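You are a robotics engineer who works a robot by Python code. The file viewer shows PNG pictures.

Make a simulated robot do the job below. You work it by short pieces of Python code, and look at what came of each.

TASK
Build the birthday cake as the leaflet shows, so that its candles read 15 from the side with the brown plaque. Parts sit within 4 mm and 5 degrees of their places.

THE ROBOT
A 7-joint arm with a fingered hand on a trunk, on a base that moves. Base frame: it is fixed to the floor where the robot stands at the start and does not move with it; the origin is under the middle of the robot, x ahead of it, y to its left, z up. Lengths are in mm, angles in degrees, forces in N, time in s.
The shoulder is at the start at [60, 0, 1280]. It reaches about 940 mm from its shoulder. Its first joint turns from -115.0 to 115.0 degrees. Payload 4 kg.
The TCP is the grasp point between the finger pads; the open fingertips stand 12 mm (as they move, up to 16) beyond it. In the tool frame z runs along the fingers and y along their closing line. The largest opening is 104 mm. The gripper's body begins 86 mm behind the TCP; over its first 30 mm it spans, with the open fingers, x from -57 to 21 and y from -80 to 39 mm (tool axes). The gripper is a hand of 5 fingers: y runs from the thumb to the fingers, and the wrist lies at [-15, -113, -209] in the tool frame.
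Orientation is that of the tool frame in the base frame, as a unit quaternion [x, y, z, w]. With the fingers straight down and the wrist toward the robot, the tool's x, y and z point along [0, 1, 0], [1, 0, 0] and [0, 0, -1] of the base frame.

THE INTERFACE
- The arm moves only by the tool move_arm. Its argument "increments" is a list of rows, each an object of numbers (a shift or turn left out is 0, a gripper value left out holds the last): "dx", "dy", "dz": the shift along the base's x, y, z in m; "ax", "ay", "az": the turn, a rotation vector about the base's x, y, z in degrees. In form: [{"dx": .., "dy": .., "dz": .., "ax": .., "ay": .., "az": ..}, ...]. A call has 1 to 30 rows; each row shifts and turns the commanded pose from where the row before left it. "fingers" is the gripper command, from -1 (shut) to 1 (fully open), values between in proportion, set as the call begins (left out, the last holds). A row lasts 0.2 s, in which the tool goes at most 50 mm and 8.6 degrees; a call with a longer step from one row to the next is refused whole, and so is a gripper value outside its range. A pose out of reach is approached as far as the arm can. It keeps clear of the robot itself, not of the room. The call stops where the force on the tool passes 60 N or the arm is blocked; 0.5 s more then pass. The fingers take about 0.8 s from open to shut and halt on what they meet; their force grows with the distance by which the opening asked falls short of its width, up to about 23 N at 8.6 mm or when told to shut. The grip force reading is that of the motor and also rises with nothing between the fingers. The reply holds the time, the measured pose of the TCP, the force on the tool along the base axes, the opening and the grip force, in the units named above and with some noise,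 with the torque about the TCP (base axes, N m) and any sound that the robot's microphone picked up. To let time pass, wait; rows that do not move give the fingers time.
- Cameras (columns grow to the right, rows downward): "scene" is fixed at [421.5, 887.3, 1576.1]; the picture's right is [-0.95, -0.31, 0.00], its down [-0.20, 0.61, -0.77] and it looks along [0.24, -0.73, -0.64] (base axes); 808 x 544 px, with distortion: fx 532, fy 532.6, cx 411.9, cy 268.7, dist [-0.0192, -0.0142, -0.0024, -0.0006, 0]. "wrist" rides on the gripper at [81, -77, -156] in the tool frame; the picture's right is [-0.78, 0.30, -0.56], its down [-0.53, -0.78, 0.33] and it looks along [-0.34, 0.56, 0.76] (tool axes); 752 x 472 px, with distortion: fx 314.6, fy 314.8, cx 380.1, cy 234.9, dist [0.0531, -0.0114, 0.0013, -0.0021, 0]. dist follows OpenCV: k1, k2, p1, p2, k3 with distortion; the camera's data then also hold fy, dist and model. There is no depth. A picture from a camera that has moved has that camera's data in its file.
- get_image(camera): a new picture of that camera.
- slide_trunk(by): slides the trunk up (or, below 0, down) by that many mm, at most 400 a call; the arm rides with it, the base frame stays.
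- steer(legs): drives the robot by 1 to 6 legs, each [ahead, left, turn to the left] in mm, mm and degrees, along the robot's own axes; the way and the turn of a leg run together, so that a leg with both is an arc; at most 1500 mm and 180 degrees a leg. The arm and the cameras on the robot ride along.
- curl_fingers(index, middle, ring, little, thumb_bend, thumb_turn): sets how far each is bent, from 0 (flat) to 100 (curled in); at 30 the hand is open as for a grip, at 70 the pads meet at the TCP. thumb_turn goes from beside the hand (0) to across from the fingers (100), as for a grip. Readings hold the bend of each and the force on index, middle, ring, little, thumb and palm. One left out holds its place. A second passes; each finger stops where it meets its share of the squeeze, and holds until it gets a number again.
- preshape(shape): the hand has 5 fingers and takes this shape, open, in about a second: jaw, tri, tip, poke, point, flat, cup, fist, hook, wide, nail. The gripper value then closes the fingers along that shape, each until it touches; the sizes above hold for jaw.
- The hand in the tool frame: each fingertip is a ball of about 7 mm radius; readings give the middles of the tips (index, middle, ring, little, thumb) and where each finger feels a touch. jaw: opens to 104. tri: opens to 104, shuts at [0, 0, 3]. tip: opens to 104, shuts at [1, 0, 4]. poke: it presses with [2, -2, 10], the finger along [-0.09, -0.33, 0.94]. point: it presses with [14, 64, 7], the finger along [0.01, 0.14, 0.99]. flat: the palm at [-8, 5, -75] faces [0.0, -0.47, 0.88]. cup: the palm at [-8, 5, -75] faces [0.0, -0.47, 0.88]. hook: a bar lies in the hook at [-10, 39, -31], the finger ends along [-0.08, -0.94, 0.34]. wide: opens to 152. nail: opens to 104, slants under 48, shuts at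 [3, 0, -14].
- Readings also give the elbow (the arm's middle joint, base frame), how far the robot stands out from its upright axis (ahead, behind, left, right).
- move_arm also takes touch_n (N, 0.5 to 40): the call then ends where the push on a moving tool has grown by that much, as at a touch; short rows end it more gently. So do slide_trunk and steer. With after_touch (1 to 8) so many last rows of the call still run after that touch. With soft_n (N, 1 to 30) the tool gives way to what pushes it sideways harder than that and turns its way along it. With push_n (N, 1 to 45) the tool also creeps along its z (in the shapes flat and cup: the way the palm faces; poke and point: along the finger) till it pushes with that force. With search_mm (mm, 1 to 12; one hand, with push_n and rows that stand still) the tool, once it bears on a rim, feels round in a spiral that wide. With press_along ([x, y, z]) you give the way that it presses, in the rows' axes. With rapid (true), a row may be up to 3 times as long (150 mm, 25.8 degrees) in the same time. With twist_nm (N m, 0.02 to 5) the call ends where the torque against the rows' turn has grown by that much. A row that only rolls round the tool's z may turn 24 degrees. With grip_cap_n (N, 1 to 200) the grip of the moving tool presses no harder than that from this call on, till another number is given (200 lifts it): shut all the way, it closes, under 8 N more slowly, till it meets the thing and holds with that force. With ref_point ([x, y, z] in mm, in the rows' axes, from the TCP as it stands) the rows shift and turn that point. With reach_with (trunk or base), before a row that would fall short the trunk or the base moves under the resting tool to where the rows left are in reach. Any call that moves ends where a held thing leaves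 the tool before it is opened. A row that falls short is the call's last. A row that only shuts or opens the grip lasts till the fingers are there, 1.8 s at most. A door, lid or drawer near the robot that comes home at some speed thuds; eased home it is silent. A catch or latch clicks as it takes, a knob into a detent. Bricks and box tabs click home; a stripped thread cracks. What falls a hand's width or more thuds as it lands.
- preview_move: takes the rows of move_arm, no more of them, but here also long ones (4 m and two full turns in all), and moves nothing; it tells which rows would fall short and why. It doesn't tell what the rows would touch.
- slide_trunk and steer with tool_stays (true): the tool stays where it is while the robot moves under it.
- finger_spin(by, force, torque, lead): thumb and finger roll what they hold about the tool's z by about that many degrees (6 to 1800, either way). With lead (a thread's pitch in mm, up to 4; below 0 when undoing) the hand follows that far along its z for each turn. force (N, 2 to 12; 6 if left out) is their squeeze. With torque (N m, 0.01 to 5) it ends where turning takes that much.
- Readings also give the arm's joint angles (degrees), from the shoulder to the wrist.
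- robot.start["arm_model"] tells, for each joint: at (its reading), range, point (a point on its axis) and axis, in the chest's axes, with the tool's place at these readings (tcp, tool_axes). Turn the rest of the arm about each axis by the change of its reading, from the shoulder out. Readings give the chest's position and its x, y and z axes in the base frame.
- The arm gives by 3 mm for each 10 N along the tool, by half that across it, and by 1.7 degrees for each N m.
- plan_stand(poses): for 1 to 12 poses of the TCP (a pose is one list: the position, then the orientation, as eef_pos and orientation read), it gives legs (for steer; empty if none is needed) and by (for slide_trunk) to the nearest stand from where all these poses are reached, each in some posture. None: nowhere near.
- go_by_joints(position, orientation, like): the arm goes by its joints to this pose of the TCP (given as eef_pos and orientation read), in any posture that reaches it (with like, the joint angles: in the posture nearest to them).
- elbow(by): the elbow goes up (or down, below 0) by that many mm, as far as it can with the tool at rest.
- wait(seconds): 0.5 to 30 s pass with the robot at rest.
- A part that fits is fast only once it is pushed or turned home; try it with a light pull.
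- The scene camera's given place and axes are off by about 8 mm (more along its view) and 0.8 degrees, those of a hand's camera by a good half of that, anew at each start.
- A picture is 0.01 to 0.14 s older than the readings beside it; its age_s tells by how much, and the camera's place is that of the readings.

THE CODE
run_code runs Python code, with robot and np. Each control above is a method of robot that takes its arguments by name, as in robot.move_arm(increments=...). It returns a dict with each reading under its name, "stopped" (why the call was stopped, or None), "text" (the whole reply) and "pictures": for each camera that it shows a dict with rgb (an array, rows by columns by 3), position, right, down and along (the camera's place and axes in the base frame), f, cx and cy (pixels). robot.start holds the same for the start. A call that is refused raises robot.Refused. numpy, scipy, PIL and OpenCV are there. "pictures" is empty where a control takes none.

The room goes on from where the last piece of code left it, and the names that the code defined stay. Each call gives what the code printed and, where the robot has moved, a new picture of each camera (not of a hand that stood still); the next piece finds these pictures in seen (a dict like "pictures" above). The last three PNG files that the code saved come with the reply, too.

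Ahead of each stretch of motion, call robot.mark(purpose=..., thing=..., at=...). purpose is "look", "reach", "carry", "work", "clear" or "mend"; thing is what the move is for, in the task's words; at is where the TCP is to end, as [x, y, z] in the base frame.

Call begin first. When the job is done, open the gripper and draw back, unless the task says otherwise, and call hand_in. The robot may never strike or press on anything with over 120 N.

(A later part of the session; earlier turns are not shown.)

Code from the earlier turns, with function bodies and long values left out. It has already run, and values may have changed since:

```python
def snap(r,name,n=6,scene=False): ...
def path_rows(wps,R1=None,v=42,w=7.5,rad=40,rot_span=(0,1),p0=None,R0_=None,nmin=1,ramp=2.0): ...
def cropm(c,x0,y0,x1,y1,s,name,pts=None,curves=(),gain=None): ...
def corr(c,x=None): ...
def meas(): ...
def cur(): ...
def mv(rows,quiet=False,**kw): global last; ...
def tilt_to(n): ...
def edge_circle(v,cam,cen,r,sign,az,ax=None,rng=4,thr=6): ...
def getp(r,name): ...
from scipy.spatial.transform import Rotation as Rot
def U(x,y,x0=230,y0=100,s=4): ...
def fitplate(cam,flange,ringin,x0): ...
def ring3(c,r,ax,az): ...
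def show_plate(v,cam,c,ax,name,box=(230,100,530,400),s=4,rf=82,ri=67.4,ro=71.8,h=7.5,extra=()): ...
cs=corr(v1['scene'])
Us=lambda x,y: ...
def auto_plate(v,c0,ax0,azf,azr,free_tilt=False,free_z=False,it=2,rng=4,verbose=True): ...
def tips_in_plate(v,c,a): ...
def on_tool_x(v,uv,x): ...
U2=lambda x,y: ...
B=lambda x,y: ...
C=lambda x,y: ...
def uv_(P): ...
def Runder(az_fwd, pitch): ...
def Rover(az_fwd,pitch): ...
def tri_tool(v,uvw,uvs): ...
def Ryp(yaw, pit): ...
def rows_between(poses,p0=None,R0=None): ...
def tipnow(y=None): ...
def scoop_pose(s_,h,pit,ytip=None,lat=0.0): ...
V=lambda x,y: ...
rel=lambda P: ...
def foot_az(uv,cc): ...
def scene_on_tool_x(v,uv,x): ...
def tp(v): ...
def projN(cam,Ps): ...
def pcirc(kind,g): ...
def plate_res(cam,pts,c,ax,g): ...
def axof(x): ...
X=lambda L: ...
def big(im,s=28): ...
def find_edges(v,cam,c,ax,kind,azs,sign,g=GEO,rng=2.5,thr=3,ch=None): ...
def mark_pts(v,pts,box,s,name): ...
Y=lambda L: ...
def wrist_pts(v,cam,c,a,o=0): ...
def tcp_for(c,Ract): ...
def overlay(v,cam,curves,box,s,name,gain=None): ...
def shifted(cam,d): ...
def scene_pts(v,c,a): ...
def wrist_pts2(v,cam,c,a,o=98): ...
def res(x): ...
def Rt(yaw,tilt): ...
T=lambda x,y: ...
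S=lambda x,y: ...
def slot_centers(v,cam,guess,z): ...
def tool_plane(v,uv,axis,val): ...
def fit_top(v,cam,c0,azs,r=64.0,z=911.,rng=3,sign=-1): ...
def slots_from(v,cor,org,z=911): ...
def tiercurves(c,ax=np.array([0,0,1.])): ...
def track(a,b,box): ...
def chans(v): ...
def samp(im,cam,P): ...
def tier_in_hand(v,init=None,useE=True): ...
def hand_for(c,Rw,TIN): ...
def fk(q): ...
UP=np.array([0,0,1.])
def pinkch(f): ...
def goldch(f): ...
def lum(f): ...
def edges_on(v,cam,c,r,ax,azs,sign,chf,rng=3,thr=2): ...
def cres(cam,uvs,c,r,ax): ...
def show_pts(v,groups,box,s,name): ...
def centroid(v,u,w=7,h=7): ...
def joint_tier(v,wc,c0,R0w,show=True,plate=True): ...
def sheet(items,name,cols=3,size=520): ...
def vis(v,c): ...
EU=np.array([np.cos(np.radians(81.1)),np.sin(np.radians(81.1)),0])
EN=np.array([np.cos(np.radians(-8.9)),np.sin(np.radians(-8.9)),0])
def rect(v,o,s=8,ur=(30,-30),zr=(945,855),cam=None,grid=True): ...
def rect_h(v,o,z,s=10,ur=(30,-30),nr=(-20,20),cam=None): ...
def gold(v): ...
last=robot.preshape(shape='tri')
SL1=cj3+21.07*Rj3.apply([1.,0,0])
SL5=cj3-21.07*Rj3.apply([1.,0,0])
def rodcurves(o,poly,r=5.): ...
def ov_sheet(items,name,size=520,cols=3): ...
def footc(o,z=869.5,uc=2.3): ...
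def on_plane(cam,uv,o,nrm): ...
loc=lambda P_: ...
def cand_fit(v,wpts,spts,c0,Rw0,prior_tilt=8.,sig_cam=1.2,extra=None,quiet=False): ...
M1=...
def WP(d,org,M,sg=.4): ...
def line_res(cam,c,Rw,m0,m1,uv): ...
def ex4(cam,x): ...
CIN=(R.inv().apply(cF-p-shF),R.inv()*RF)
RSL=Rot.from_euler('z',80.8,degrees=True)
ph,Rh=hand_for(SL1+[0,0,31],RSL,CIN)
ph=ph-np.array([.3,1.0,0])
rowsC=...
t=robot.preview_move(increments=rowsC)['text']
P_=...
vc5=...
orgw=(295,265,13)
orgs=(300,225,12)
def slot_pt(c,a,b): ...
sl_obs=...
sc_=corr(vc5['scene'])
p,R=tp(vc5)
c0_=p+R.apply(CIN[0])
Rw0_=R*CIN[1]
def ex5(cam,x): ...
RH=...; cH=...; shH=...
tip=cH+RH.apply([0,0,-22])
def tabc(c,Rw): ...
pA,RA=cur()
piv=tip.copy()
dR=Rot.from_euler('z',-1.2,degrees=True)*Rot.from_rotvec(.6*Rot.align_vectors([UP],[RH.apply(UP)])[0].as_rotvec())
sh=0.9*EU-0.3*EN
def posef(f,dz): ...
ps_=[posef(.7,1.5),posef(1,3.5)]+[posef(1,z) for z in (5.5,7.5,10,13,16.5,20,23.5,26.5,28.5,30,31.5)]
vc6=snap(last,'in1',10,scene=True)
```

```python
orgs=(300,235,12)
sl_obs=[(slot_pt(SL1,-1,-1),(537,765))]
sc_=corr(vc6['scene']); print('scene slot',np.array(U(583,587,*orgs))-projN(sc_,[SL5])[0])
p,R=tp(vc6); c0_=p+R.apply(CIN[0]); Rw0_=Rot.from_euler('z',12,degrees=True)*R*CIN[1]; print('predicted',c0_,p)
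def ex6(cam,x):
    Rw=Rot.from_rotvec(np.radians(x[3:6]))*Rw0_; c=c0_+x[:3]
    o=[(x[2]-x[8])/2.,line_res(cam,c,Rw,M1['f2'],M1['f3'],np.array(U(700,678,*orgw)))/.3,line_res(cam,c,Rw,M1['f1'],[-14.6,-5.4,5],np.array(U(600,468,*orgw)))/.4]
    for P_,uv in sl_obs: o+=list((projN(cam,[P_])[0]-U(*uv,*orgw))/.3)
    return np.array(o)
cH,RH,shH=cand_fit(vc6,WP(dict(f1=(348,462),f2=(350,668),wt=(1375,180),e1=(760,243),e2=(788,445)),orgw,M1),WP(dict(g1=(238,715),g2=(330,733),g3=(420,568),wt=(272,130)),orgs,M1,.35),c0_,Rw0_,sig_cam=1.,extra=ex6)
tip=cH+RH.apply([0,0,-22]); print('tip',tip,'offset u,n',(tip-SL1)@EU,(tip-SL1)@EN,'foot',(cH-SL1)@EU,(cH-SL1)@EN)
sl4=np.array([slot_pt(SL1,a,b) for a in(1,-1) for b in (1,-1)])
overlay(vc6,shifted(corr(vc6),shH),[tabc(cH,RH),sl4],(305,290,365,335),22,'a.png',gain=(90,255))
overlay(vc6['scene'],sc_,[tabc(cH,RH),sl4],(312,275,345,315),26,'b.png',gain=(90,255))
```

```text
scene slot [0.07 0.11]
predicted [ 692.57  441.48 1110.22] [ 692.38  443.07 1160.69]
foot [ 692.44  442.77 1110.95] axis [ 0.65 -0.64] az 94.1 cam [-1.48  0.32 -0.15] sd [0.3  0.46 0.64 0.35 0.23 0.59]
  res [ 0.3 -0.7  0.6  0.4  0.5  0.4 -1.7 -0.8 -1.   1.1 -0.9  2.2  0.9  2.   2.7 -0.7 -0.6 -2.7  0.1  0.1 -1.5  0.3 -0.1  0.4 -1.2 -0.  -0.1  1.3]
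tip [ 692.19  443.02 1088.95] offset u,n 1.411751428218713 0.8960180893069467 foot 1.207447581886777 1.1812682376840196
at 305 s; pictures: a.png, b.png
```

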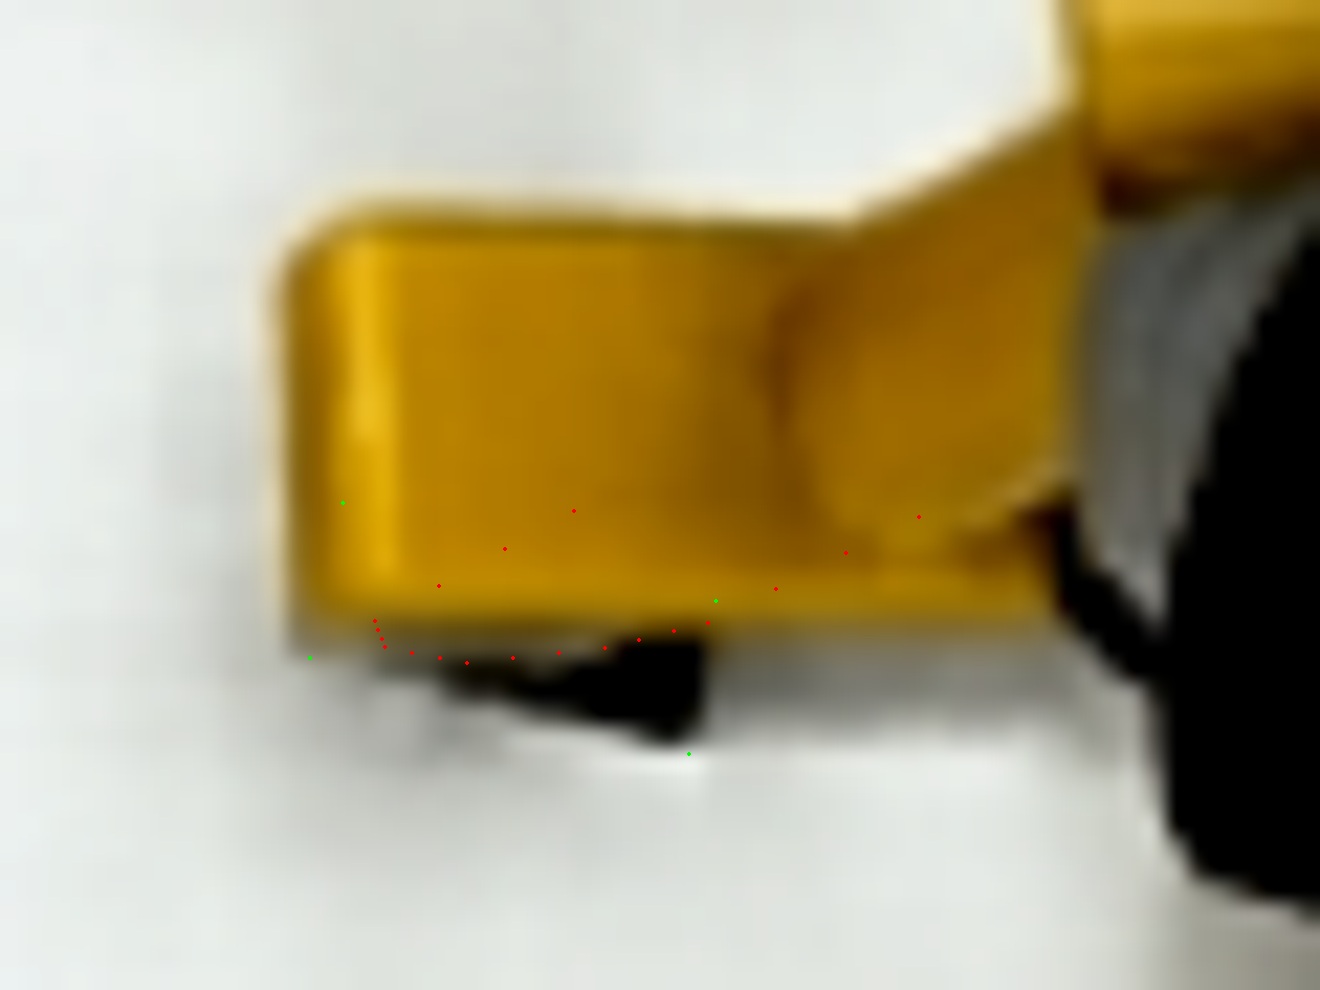

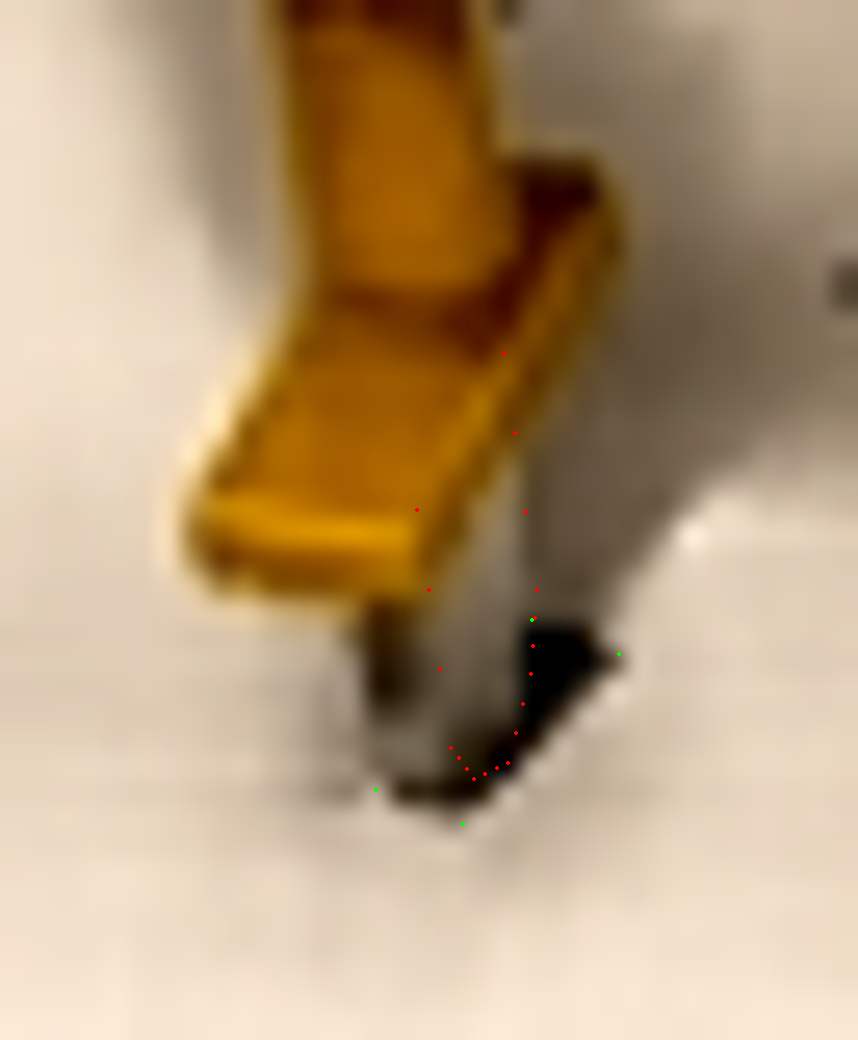

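```python
pA,RA=cur(); piv=cH+RH.apply([0,0,-21])
dR=Rot.from_euler('z',-13.3,degrees=True)*Rot.from_rotvec(.6*Rot.align_vectors([UP],[RH.apply(UP)])[0].as_rotvec())
sh=-1.4*EU-0.9*EN
ps_=[posef(0,-1.5),posef(.4,-2.5),posef(.8,-2.5),posef(1,-2.2)]
robot.mark(purpose='mend',thing='candle 1',at=[float(x) for x in ps_[-1][0]])
mv(rows_between(ps_)); print(last['fingertips'])
vc7=snap(last,'hover1b',12,scene=True)
cropm(vc7,295,265,405,350,13,'a.png'); cropm(vc7['scene'],300,235,360,325,12,'b.png')
```

```text
t 306.0 stop None p [ 688.3  444.6 1164.8] cmd [ 688.69  443.28 1162.48] yaw -34.5 z [4.9 0.8] F [-0.4, -0.3, 0.2] T [0.01, 0.01, 0.0] w 1.2 g 5.1 ff [3.2, 1.8, 0.1, 0.1, 5.3, 0.0] q [-25.  39.  32.  72. -62.  77. 103.]
   | touch: [[7.8, 0.5, 2.5], [-5.0, 3.9, 3.1], -, -, [2.6, -5.8, 1.0]]
[[9.6, 4.7, 3.8], [-8.6, 8.1, 4.2], [-25.7, -4.7, -63.6], [-37.4, -6.3, -70.4], [-0.8, -9.6, 2.4]]
at 306 s; pictures: scene, wrist, a.png, b.png
```

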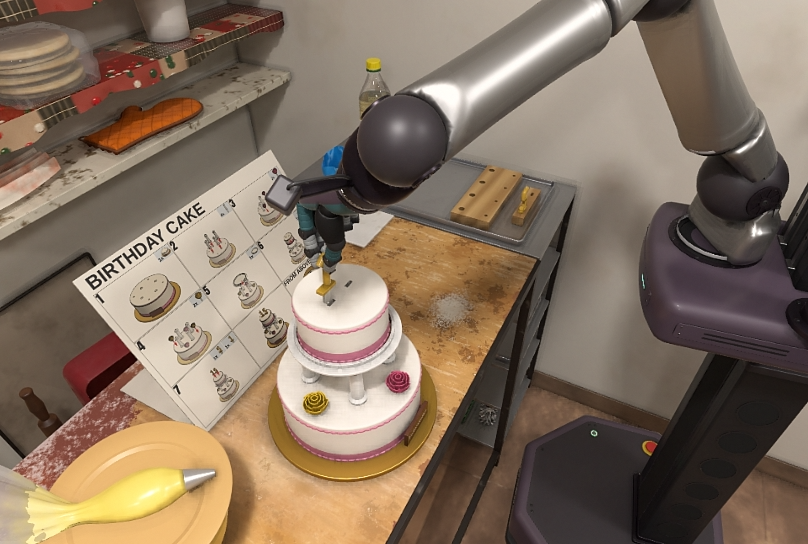

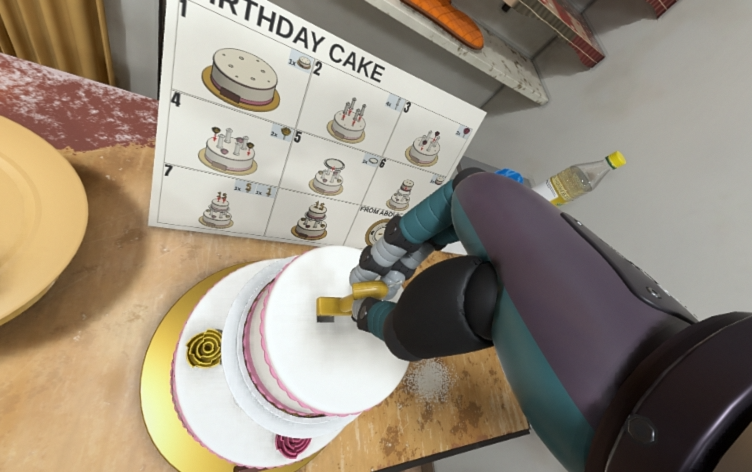

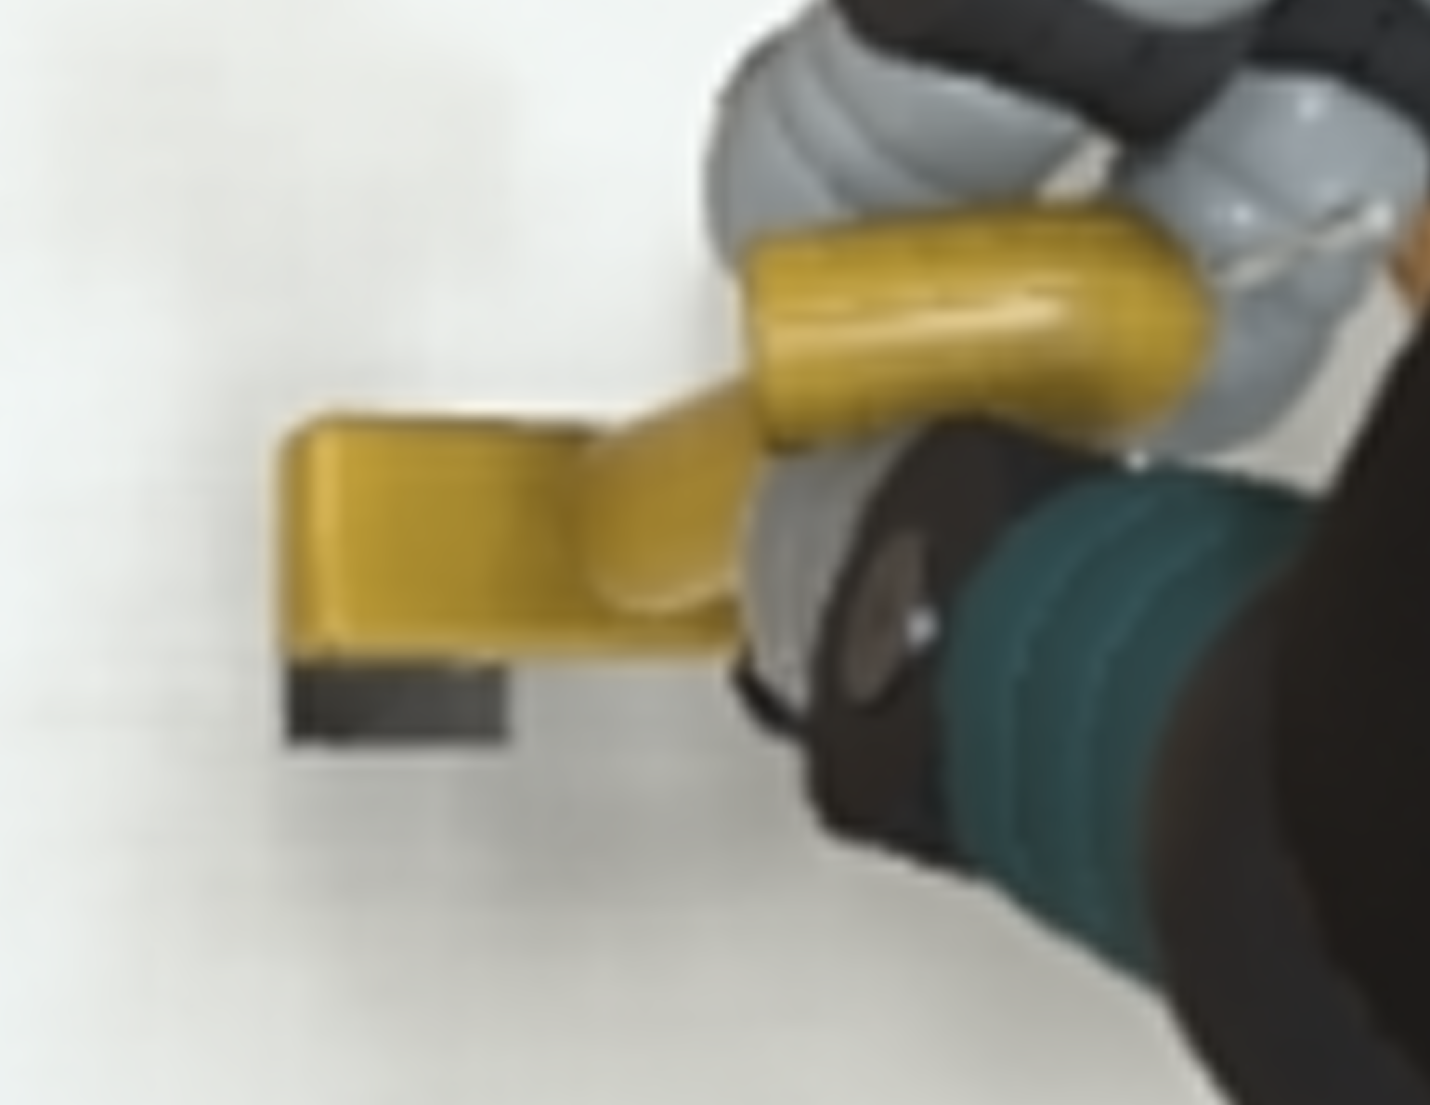

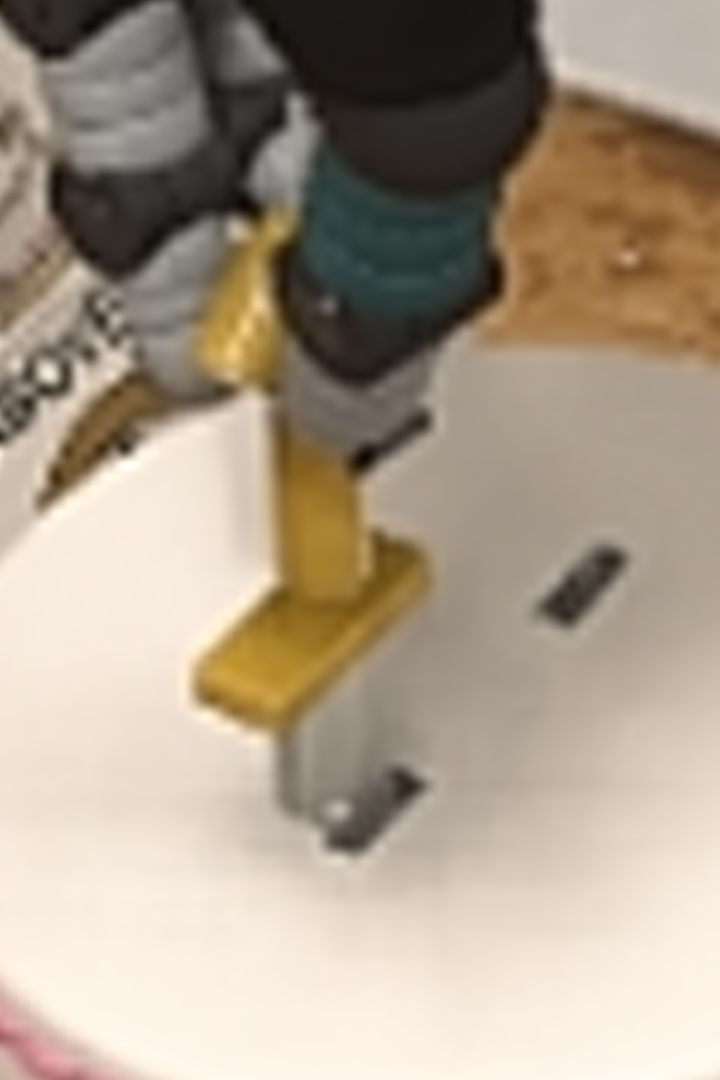

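```python
sl_obs=[(slot_pt(SL1,1,-1),(285,746)),(slot_pt(SL1,-1,-1),(508,746))]
sc_=corr(vc7['scene'])
p,R=tp(vc7); p6,R6=tp(vc6); c0_=p+R.apply(R6.inv().apply(cH-p6-shH)); Rw0_=R*R6.inv()*RH; print('predicted',c0_,p)
def ex7(cam,x):
    Rw=Rot.from_rotvec(np.radians(x[3:6]))*Rw0_; c=c0_+x[:3]
    o=[(x[2]-x[8])/1.5,line_res(cam,c,Rw,M1['f2'],M1['f3'],np.array(U(700,643,*orgw)))/.3,line_res(cam,c,Rw,M1['f1'],[-14.6,-5.4,5],np.array(U(570,436,*orgw)))/.4]
    for P_,uv in sl_obs: o+=list((projN(cam,[P_])[0]-U(*uv,*orgw))/.25)
    return np.array(o)
cH7,RH7,shH7=cand_fit(vc7,WP(dict(f1=(328,427),f2=(335,632),wt=(1380,215),e1=(752,243),e2=(775,448)),orgw,M1),WP(dict(g1=(198,675),g2=(278,707),g3=(428,558)),orgs,M1,.35),c0_,Rw0_,sig_cam=1.2,extra=ex7)
tip=cH7+RH7.apply([0,0,-21]); print('tip',tip,'offset u,n',(tip-SL1)@EU,(tip-SL1)@EN,'foot',(cH7-SL1)@EU,(cH7-SL1)@EN)
def tabbox(c,Rw,w=6,t=1.8,L=21):
    o=[]
    for a,b in ((1,1),(1,-1),(-1,1)): o.append(np.linspace([w*a,t*b,0],[w*a,t*b,-L],6))
    o.append(np.linspace([w,t,-L],[-w,t,-L],5))
    return c+Rw.apply(np.concatenate(o))
overlay(vc7['scene'],sc_,[tabbox(cH7,RH7),sl4],(312,275,345,315),26,'b.png',gain=(70,230))
overlay(vc7,shifted(corr(vc7),shH7),[tabbox(cH7,RH7),sl4],(305,290,365,335),22,'a.png',gain=(20,230))
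```

```text
predicted [ 693.44  441.15 1114.18] [ 691.73  442.5  1163.76]
foot [ 694.    443.3  1115.24] axis [-2.66 -1.25] az 81.1 cam [-1.65  1.17  1.26] sd [0.22 0.4  0.6  0.39 0.21 0.58]
  res [ 0.3 -0.8 -1.   0.7  0.9 -0.2 -1.1 -0.8 -0.4  1.1 -1.   0.1  1.1  1.3  2.3 -0.9  0.1 -0.3 -1.4  1.   1.1 -0.1 -0.6 -0.5 -0.2  0.7  0.6  0.4]
tip [ 694.97  443.75 1094.26] offset u,n 2.5679608379534793 3.5276865437690597 foot 1.965219683493921 2.636427353706518
at 306 s; pictures: b.png, a.png
```

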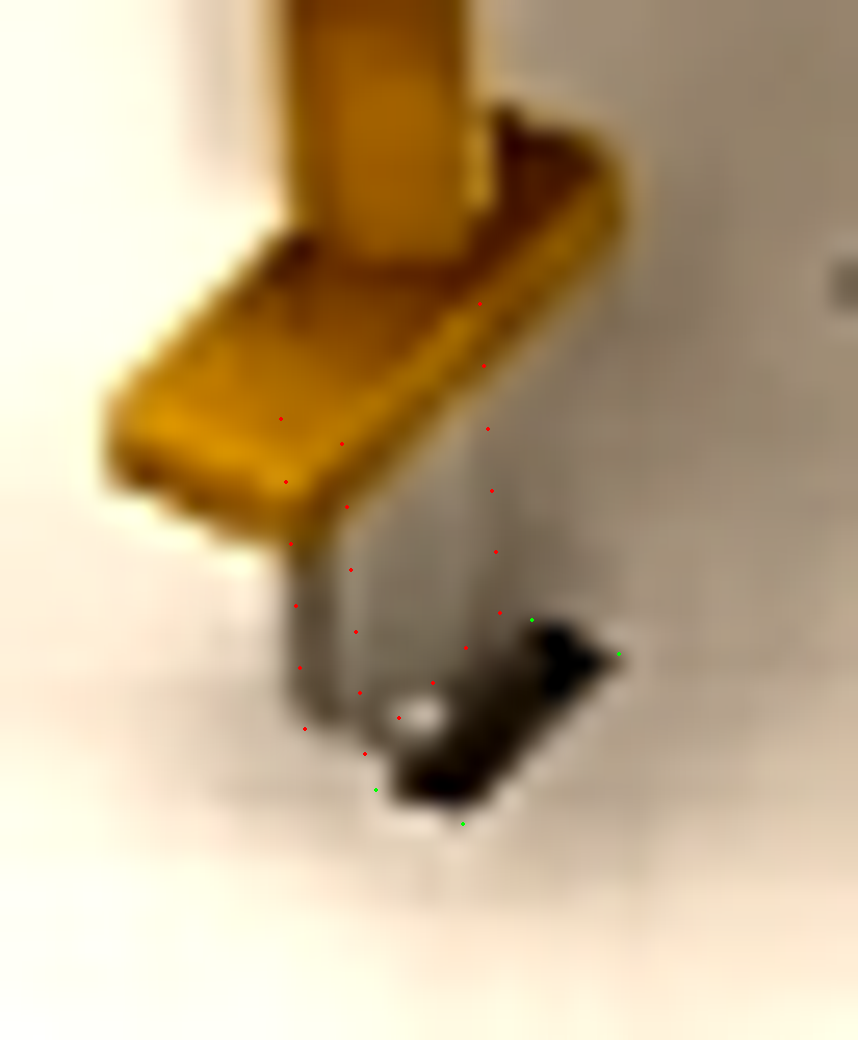

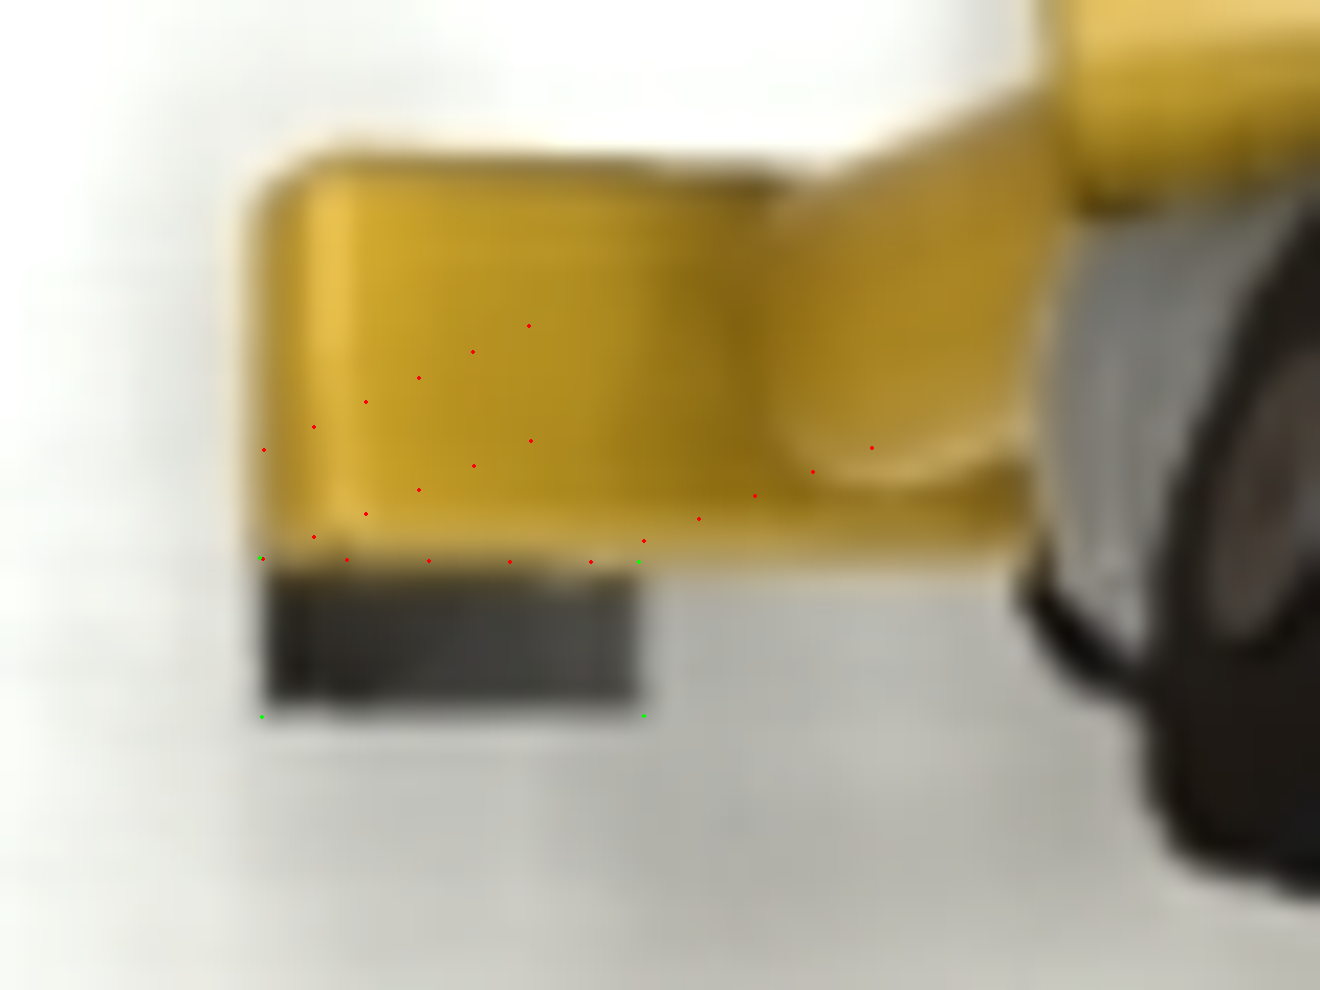

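```python
pA,RA=cur(); piv=tip.copy()
dR=Rot.from_rotvec(.9*Rot.align_vectors([UP],[RH7.apply(UP)])[0].as_rotvec())
sh=-2.7*EU-3.7*EN
ps_=[posef(.55,.5),posef(1,1.5),posef(1,2.2)]
robot.mark(purpose='carry',thing='candle 1',at=[float(x) for x in ps_[-1][0]])
mv(rows_between(ps_)); print(last['fingertips'])
vc8=snap(last,'hover1c',12,scene=True)
cropm(vc8,295,265,405,350,13,'a.png'); cropm(vc8['scene'],300,235,360,325,12,'b.png')
```

```text
t 306.9 stop None p [ 687.7  443.7 1162.3] cmd [ 687.47  442.53 1160.48] yaw -34.4 z [ 2.3 -0.5] F [0.1, 0.8, 0.2] T [0.02, 0.01, -0.01] w 1.2 g 4.9 ff [3.3, 1.8, 0.1, 0.0, 5.3, 0.1] q [-25.  40.  33.  70. -61.  79. 101.]
   | touch: [[7.9, 0.2, 1.4], [-4.6, 4.4, 3.0], -, -, [2.7, -6.2, 0.8]]
[[9.6, 4.7, 3.8], [-8.6, 8.1, 4.2], [-25.7, -4.7, -63.6], [-37.4, -6.3, -70.4], [-0.8, -9.6, 2.4]]
at 307 s; pictures: scene, wrist, a.png, b.png
```

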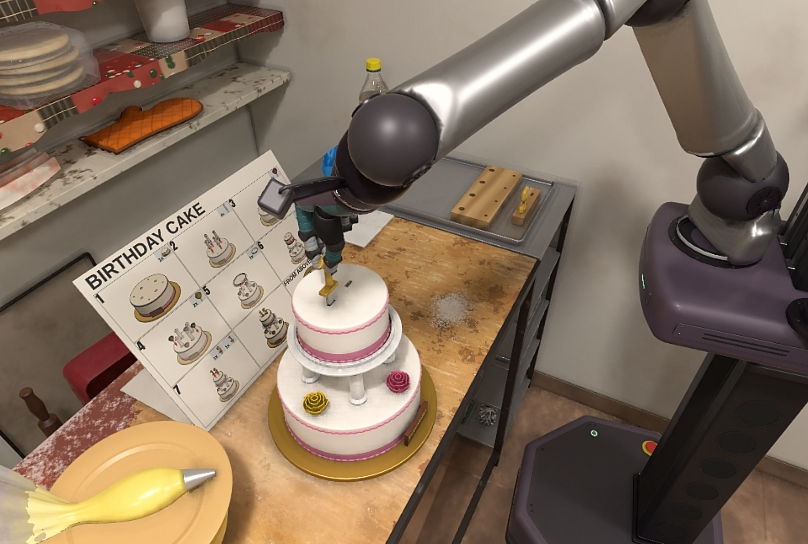

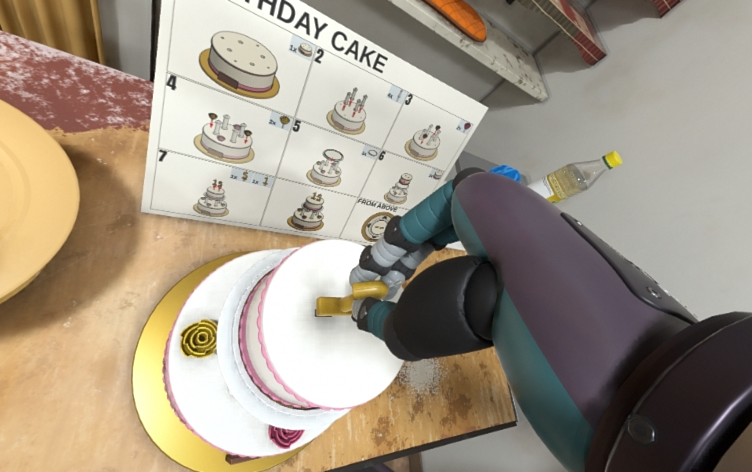

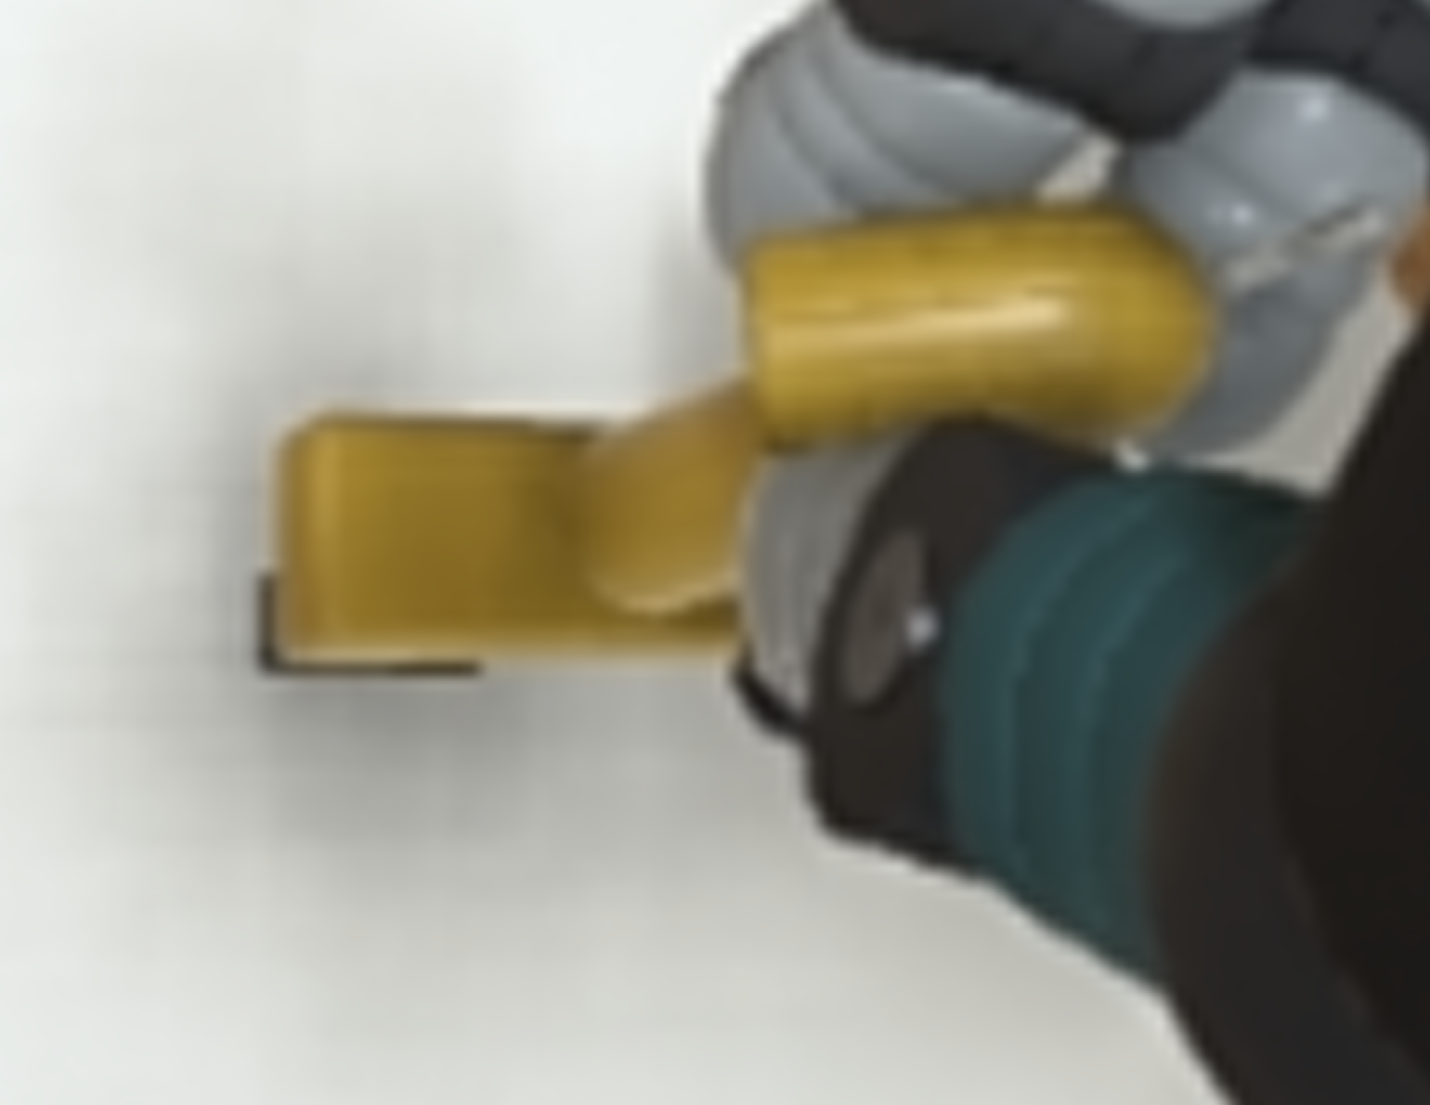

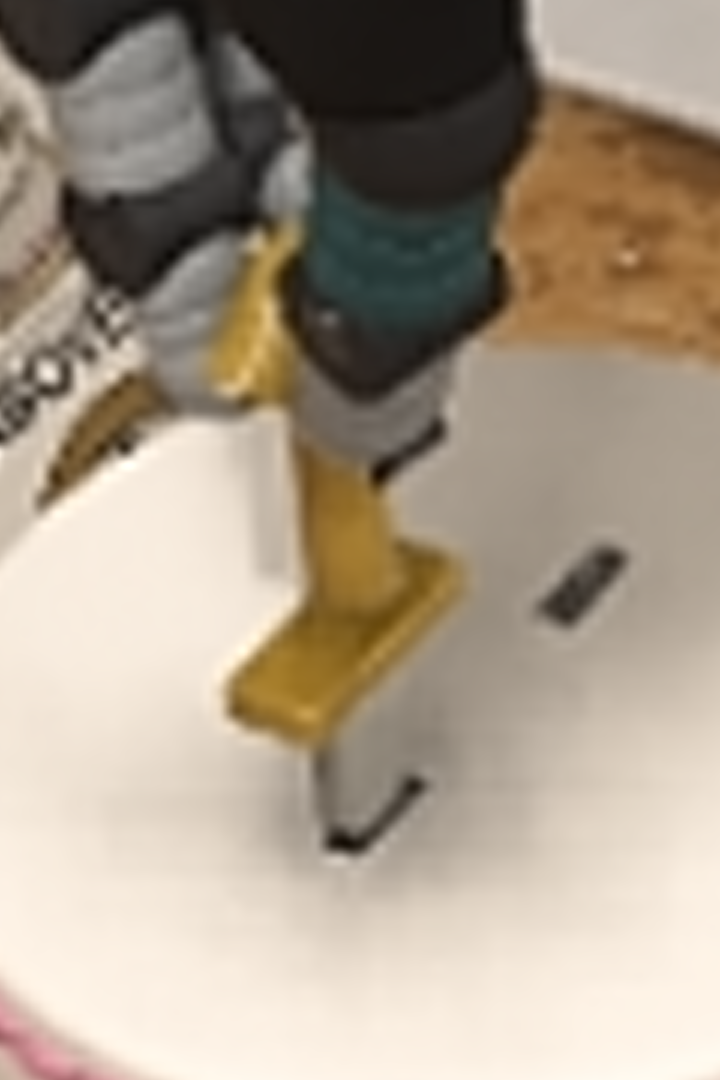

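```python
sl_obs=[(slot_pt(SL1,1,1),(256,573)),(slot_pt(SL1,1,-1),(257,674)),(slot_pt(SL1,-1,-1),(482,676))]
sc_=corr(vc8['scene'])
p,R=tp(vc8); p6,R6=tp(vc7); c0_=p+R.apply(R6.inv().apply(cH7-p6-shH7)); Rw0_=R*R6.inv()*RH7; print('predicted',c0_,p)
cH8,RH8,shH8=cand_fit(vc8,WP(dict(f1=(328,427),f2=(335,632),wt=(1380,215),e1=(752,243),e2=(775,448)),orgw,M1),WP(dict(g1=(228,692),g2=(312,720),g3=(464,570)),orgs,M1,.35),c0_,Rw0_,sig_cam=1.2,extra=ex7)
tip=cH8+RH8.apply([0,0,-21]); print('tip',tip,'offset u,n',(tip-SL1)@EU,(tip-SL1)@EN,'foot',(cH8-SL1)@EU,(cH8-SL1)@EN)
overlay(vc8['scene'],sc_,[tabbox(cH8,RH8),sl4],(315,282,345,312),32,'b.png',gain=(40,220))
```

```text
predicted [ 691.56  442.63 1111.55] [ 689.67  444.03 1161.43]
foot [ 690.79  441.92 1113.04] axis [-0.29 -0.15] az 80.8 cam [-0.76 -0.66  1.64] sd [0.2  0.38 0.59 0.39 0.21 0.58]
  res [ 0.4 -0.9 -1.1  0.5  0.9 -0.2 -1.  -0.9 -0.4  1.  -0.1  0.2  0.8  1.7  1.4 -1.4  0.   0.  -0.6 -0.6  1.4 -0.1 -0.3 -0.4  0.5  1.6 -0.  -0.4 -0.  -0.3]
tip [ 690.9   441.98 1092.04] offset u,n 0.18087793528775728 -0.22364555337556422 foot 0.11212534324858828 -0.3191409056659599
at 307 s; pictures: b.png
```

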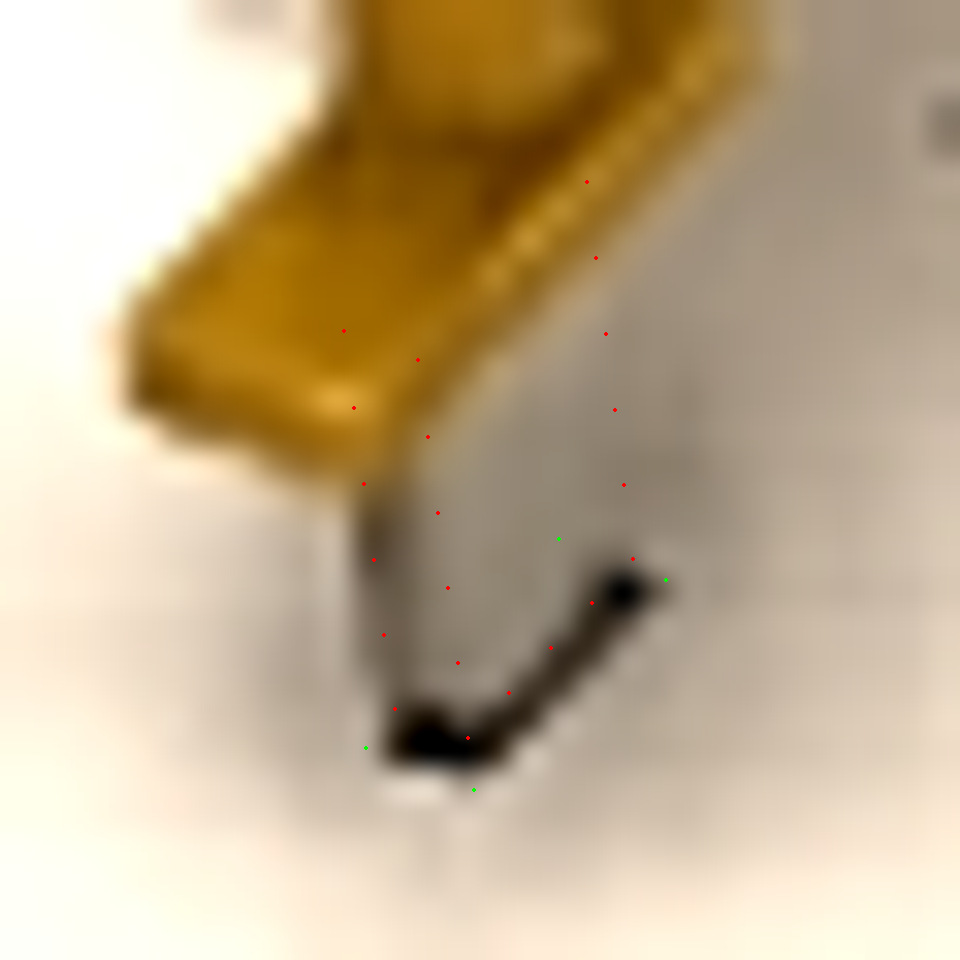

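```python
pA,RA=cur(); dR=Rot.identity(); sh=-0.3*EU-0.15*EN
ps_=[posef(1,z) for z in (1,2,3,4.5,7,10,13.5,17,20,22,23.5,25,26.5)]
robot.mark(purpose='carry',thing='candle 1',at=[float(x) for x in posef(1,23)[0]])
z0=meas()[0][2]
mv(rows_between(ps_),touch_n=2.2); print(last['fingertips'],'went',z0-meas()[0][2])
vc9=snap(last,'in1b',10,scene=True)
cropm(vc9,295,265,405,350,13,'a.png'); cropm(vc9['scene'],300,235,360,325,12,'b.png')
```

```text
t 308.5 stop stopped in row 6: the force on the tool changed by as much as was asked; the commanded pose now lies on the row's line, as far along as the tool got p [ 688.4  443.3 1158.6] cmd [ 687.27  442.26 1158.58] yaw -34.3 z [ 2.3 -0.4] F [0.6, 0.1, -0.4] T [0.01, -0.01, -0.02] w 2.4 g 6.3 ff [3.3, 2.6, 0.0, 0.0, 5.9, 0.0] q [-25.  40.  32.  70. -61.  79. 101.]
   | touch: [[7.0, -0.2, 1.0], [-4.5, 4.4, 2.7], -, -, [1.6, -5.0, 0.6]]
   | stopped in row 6: the force on the tool changed by as much as was asked; the commanded pose now lies on the row's line, as far along as the tool got
[[9.6, 4.7, 3.8], [-8.5, 6.9, 2.9], [-25.2, -5.1, -64.9], [-37.4, -6.3, -70.4], [-0.8, -9.6, 2.4]] went 3.7000000000000455
at 308 s; pictures: scene, wrist, a.png, b.png
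```

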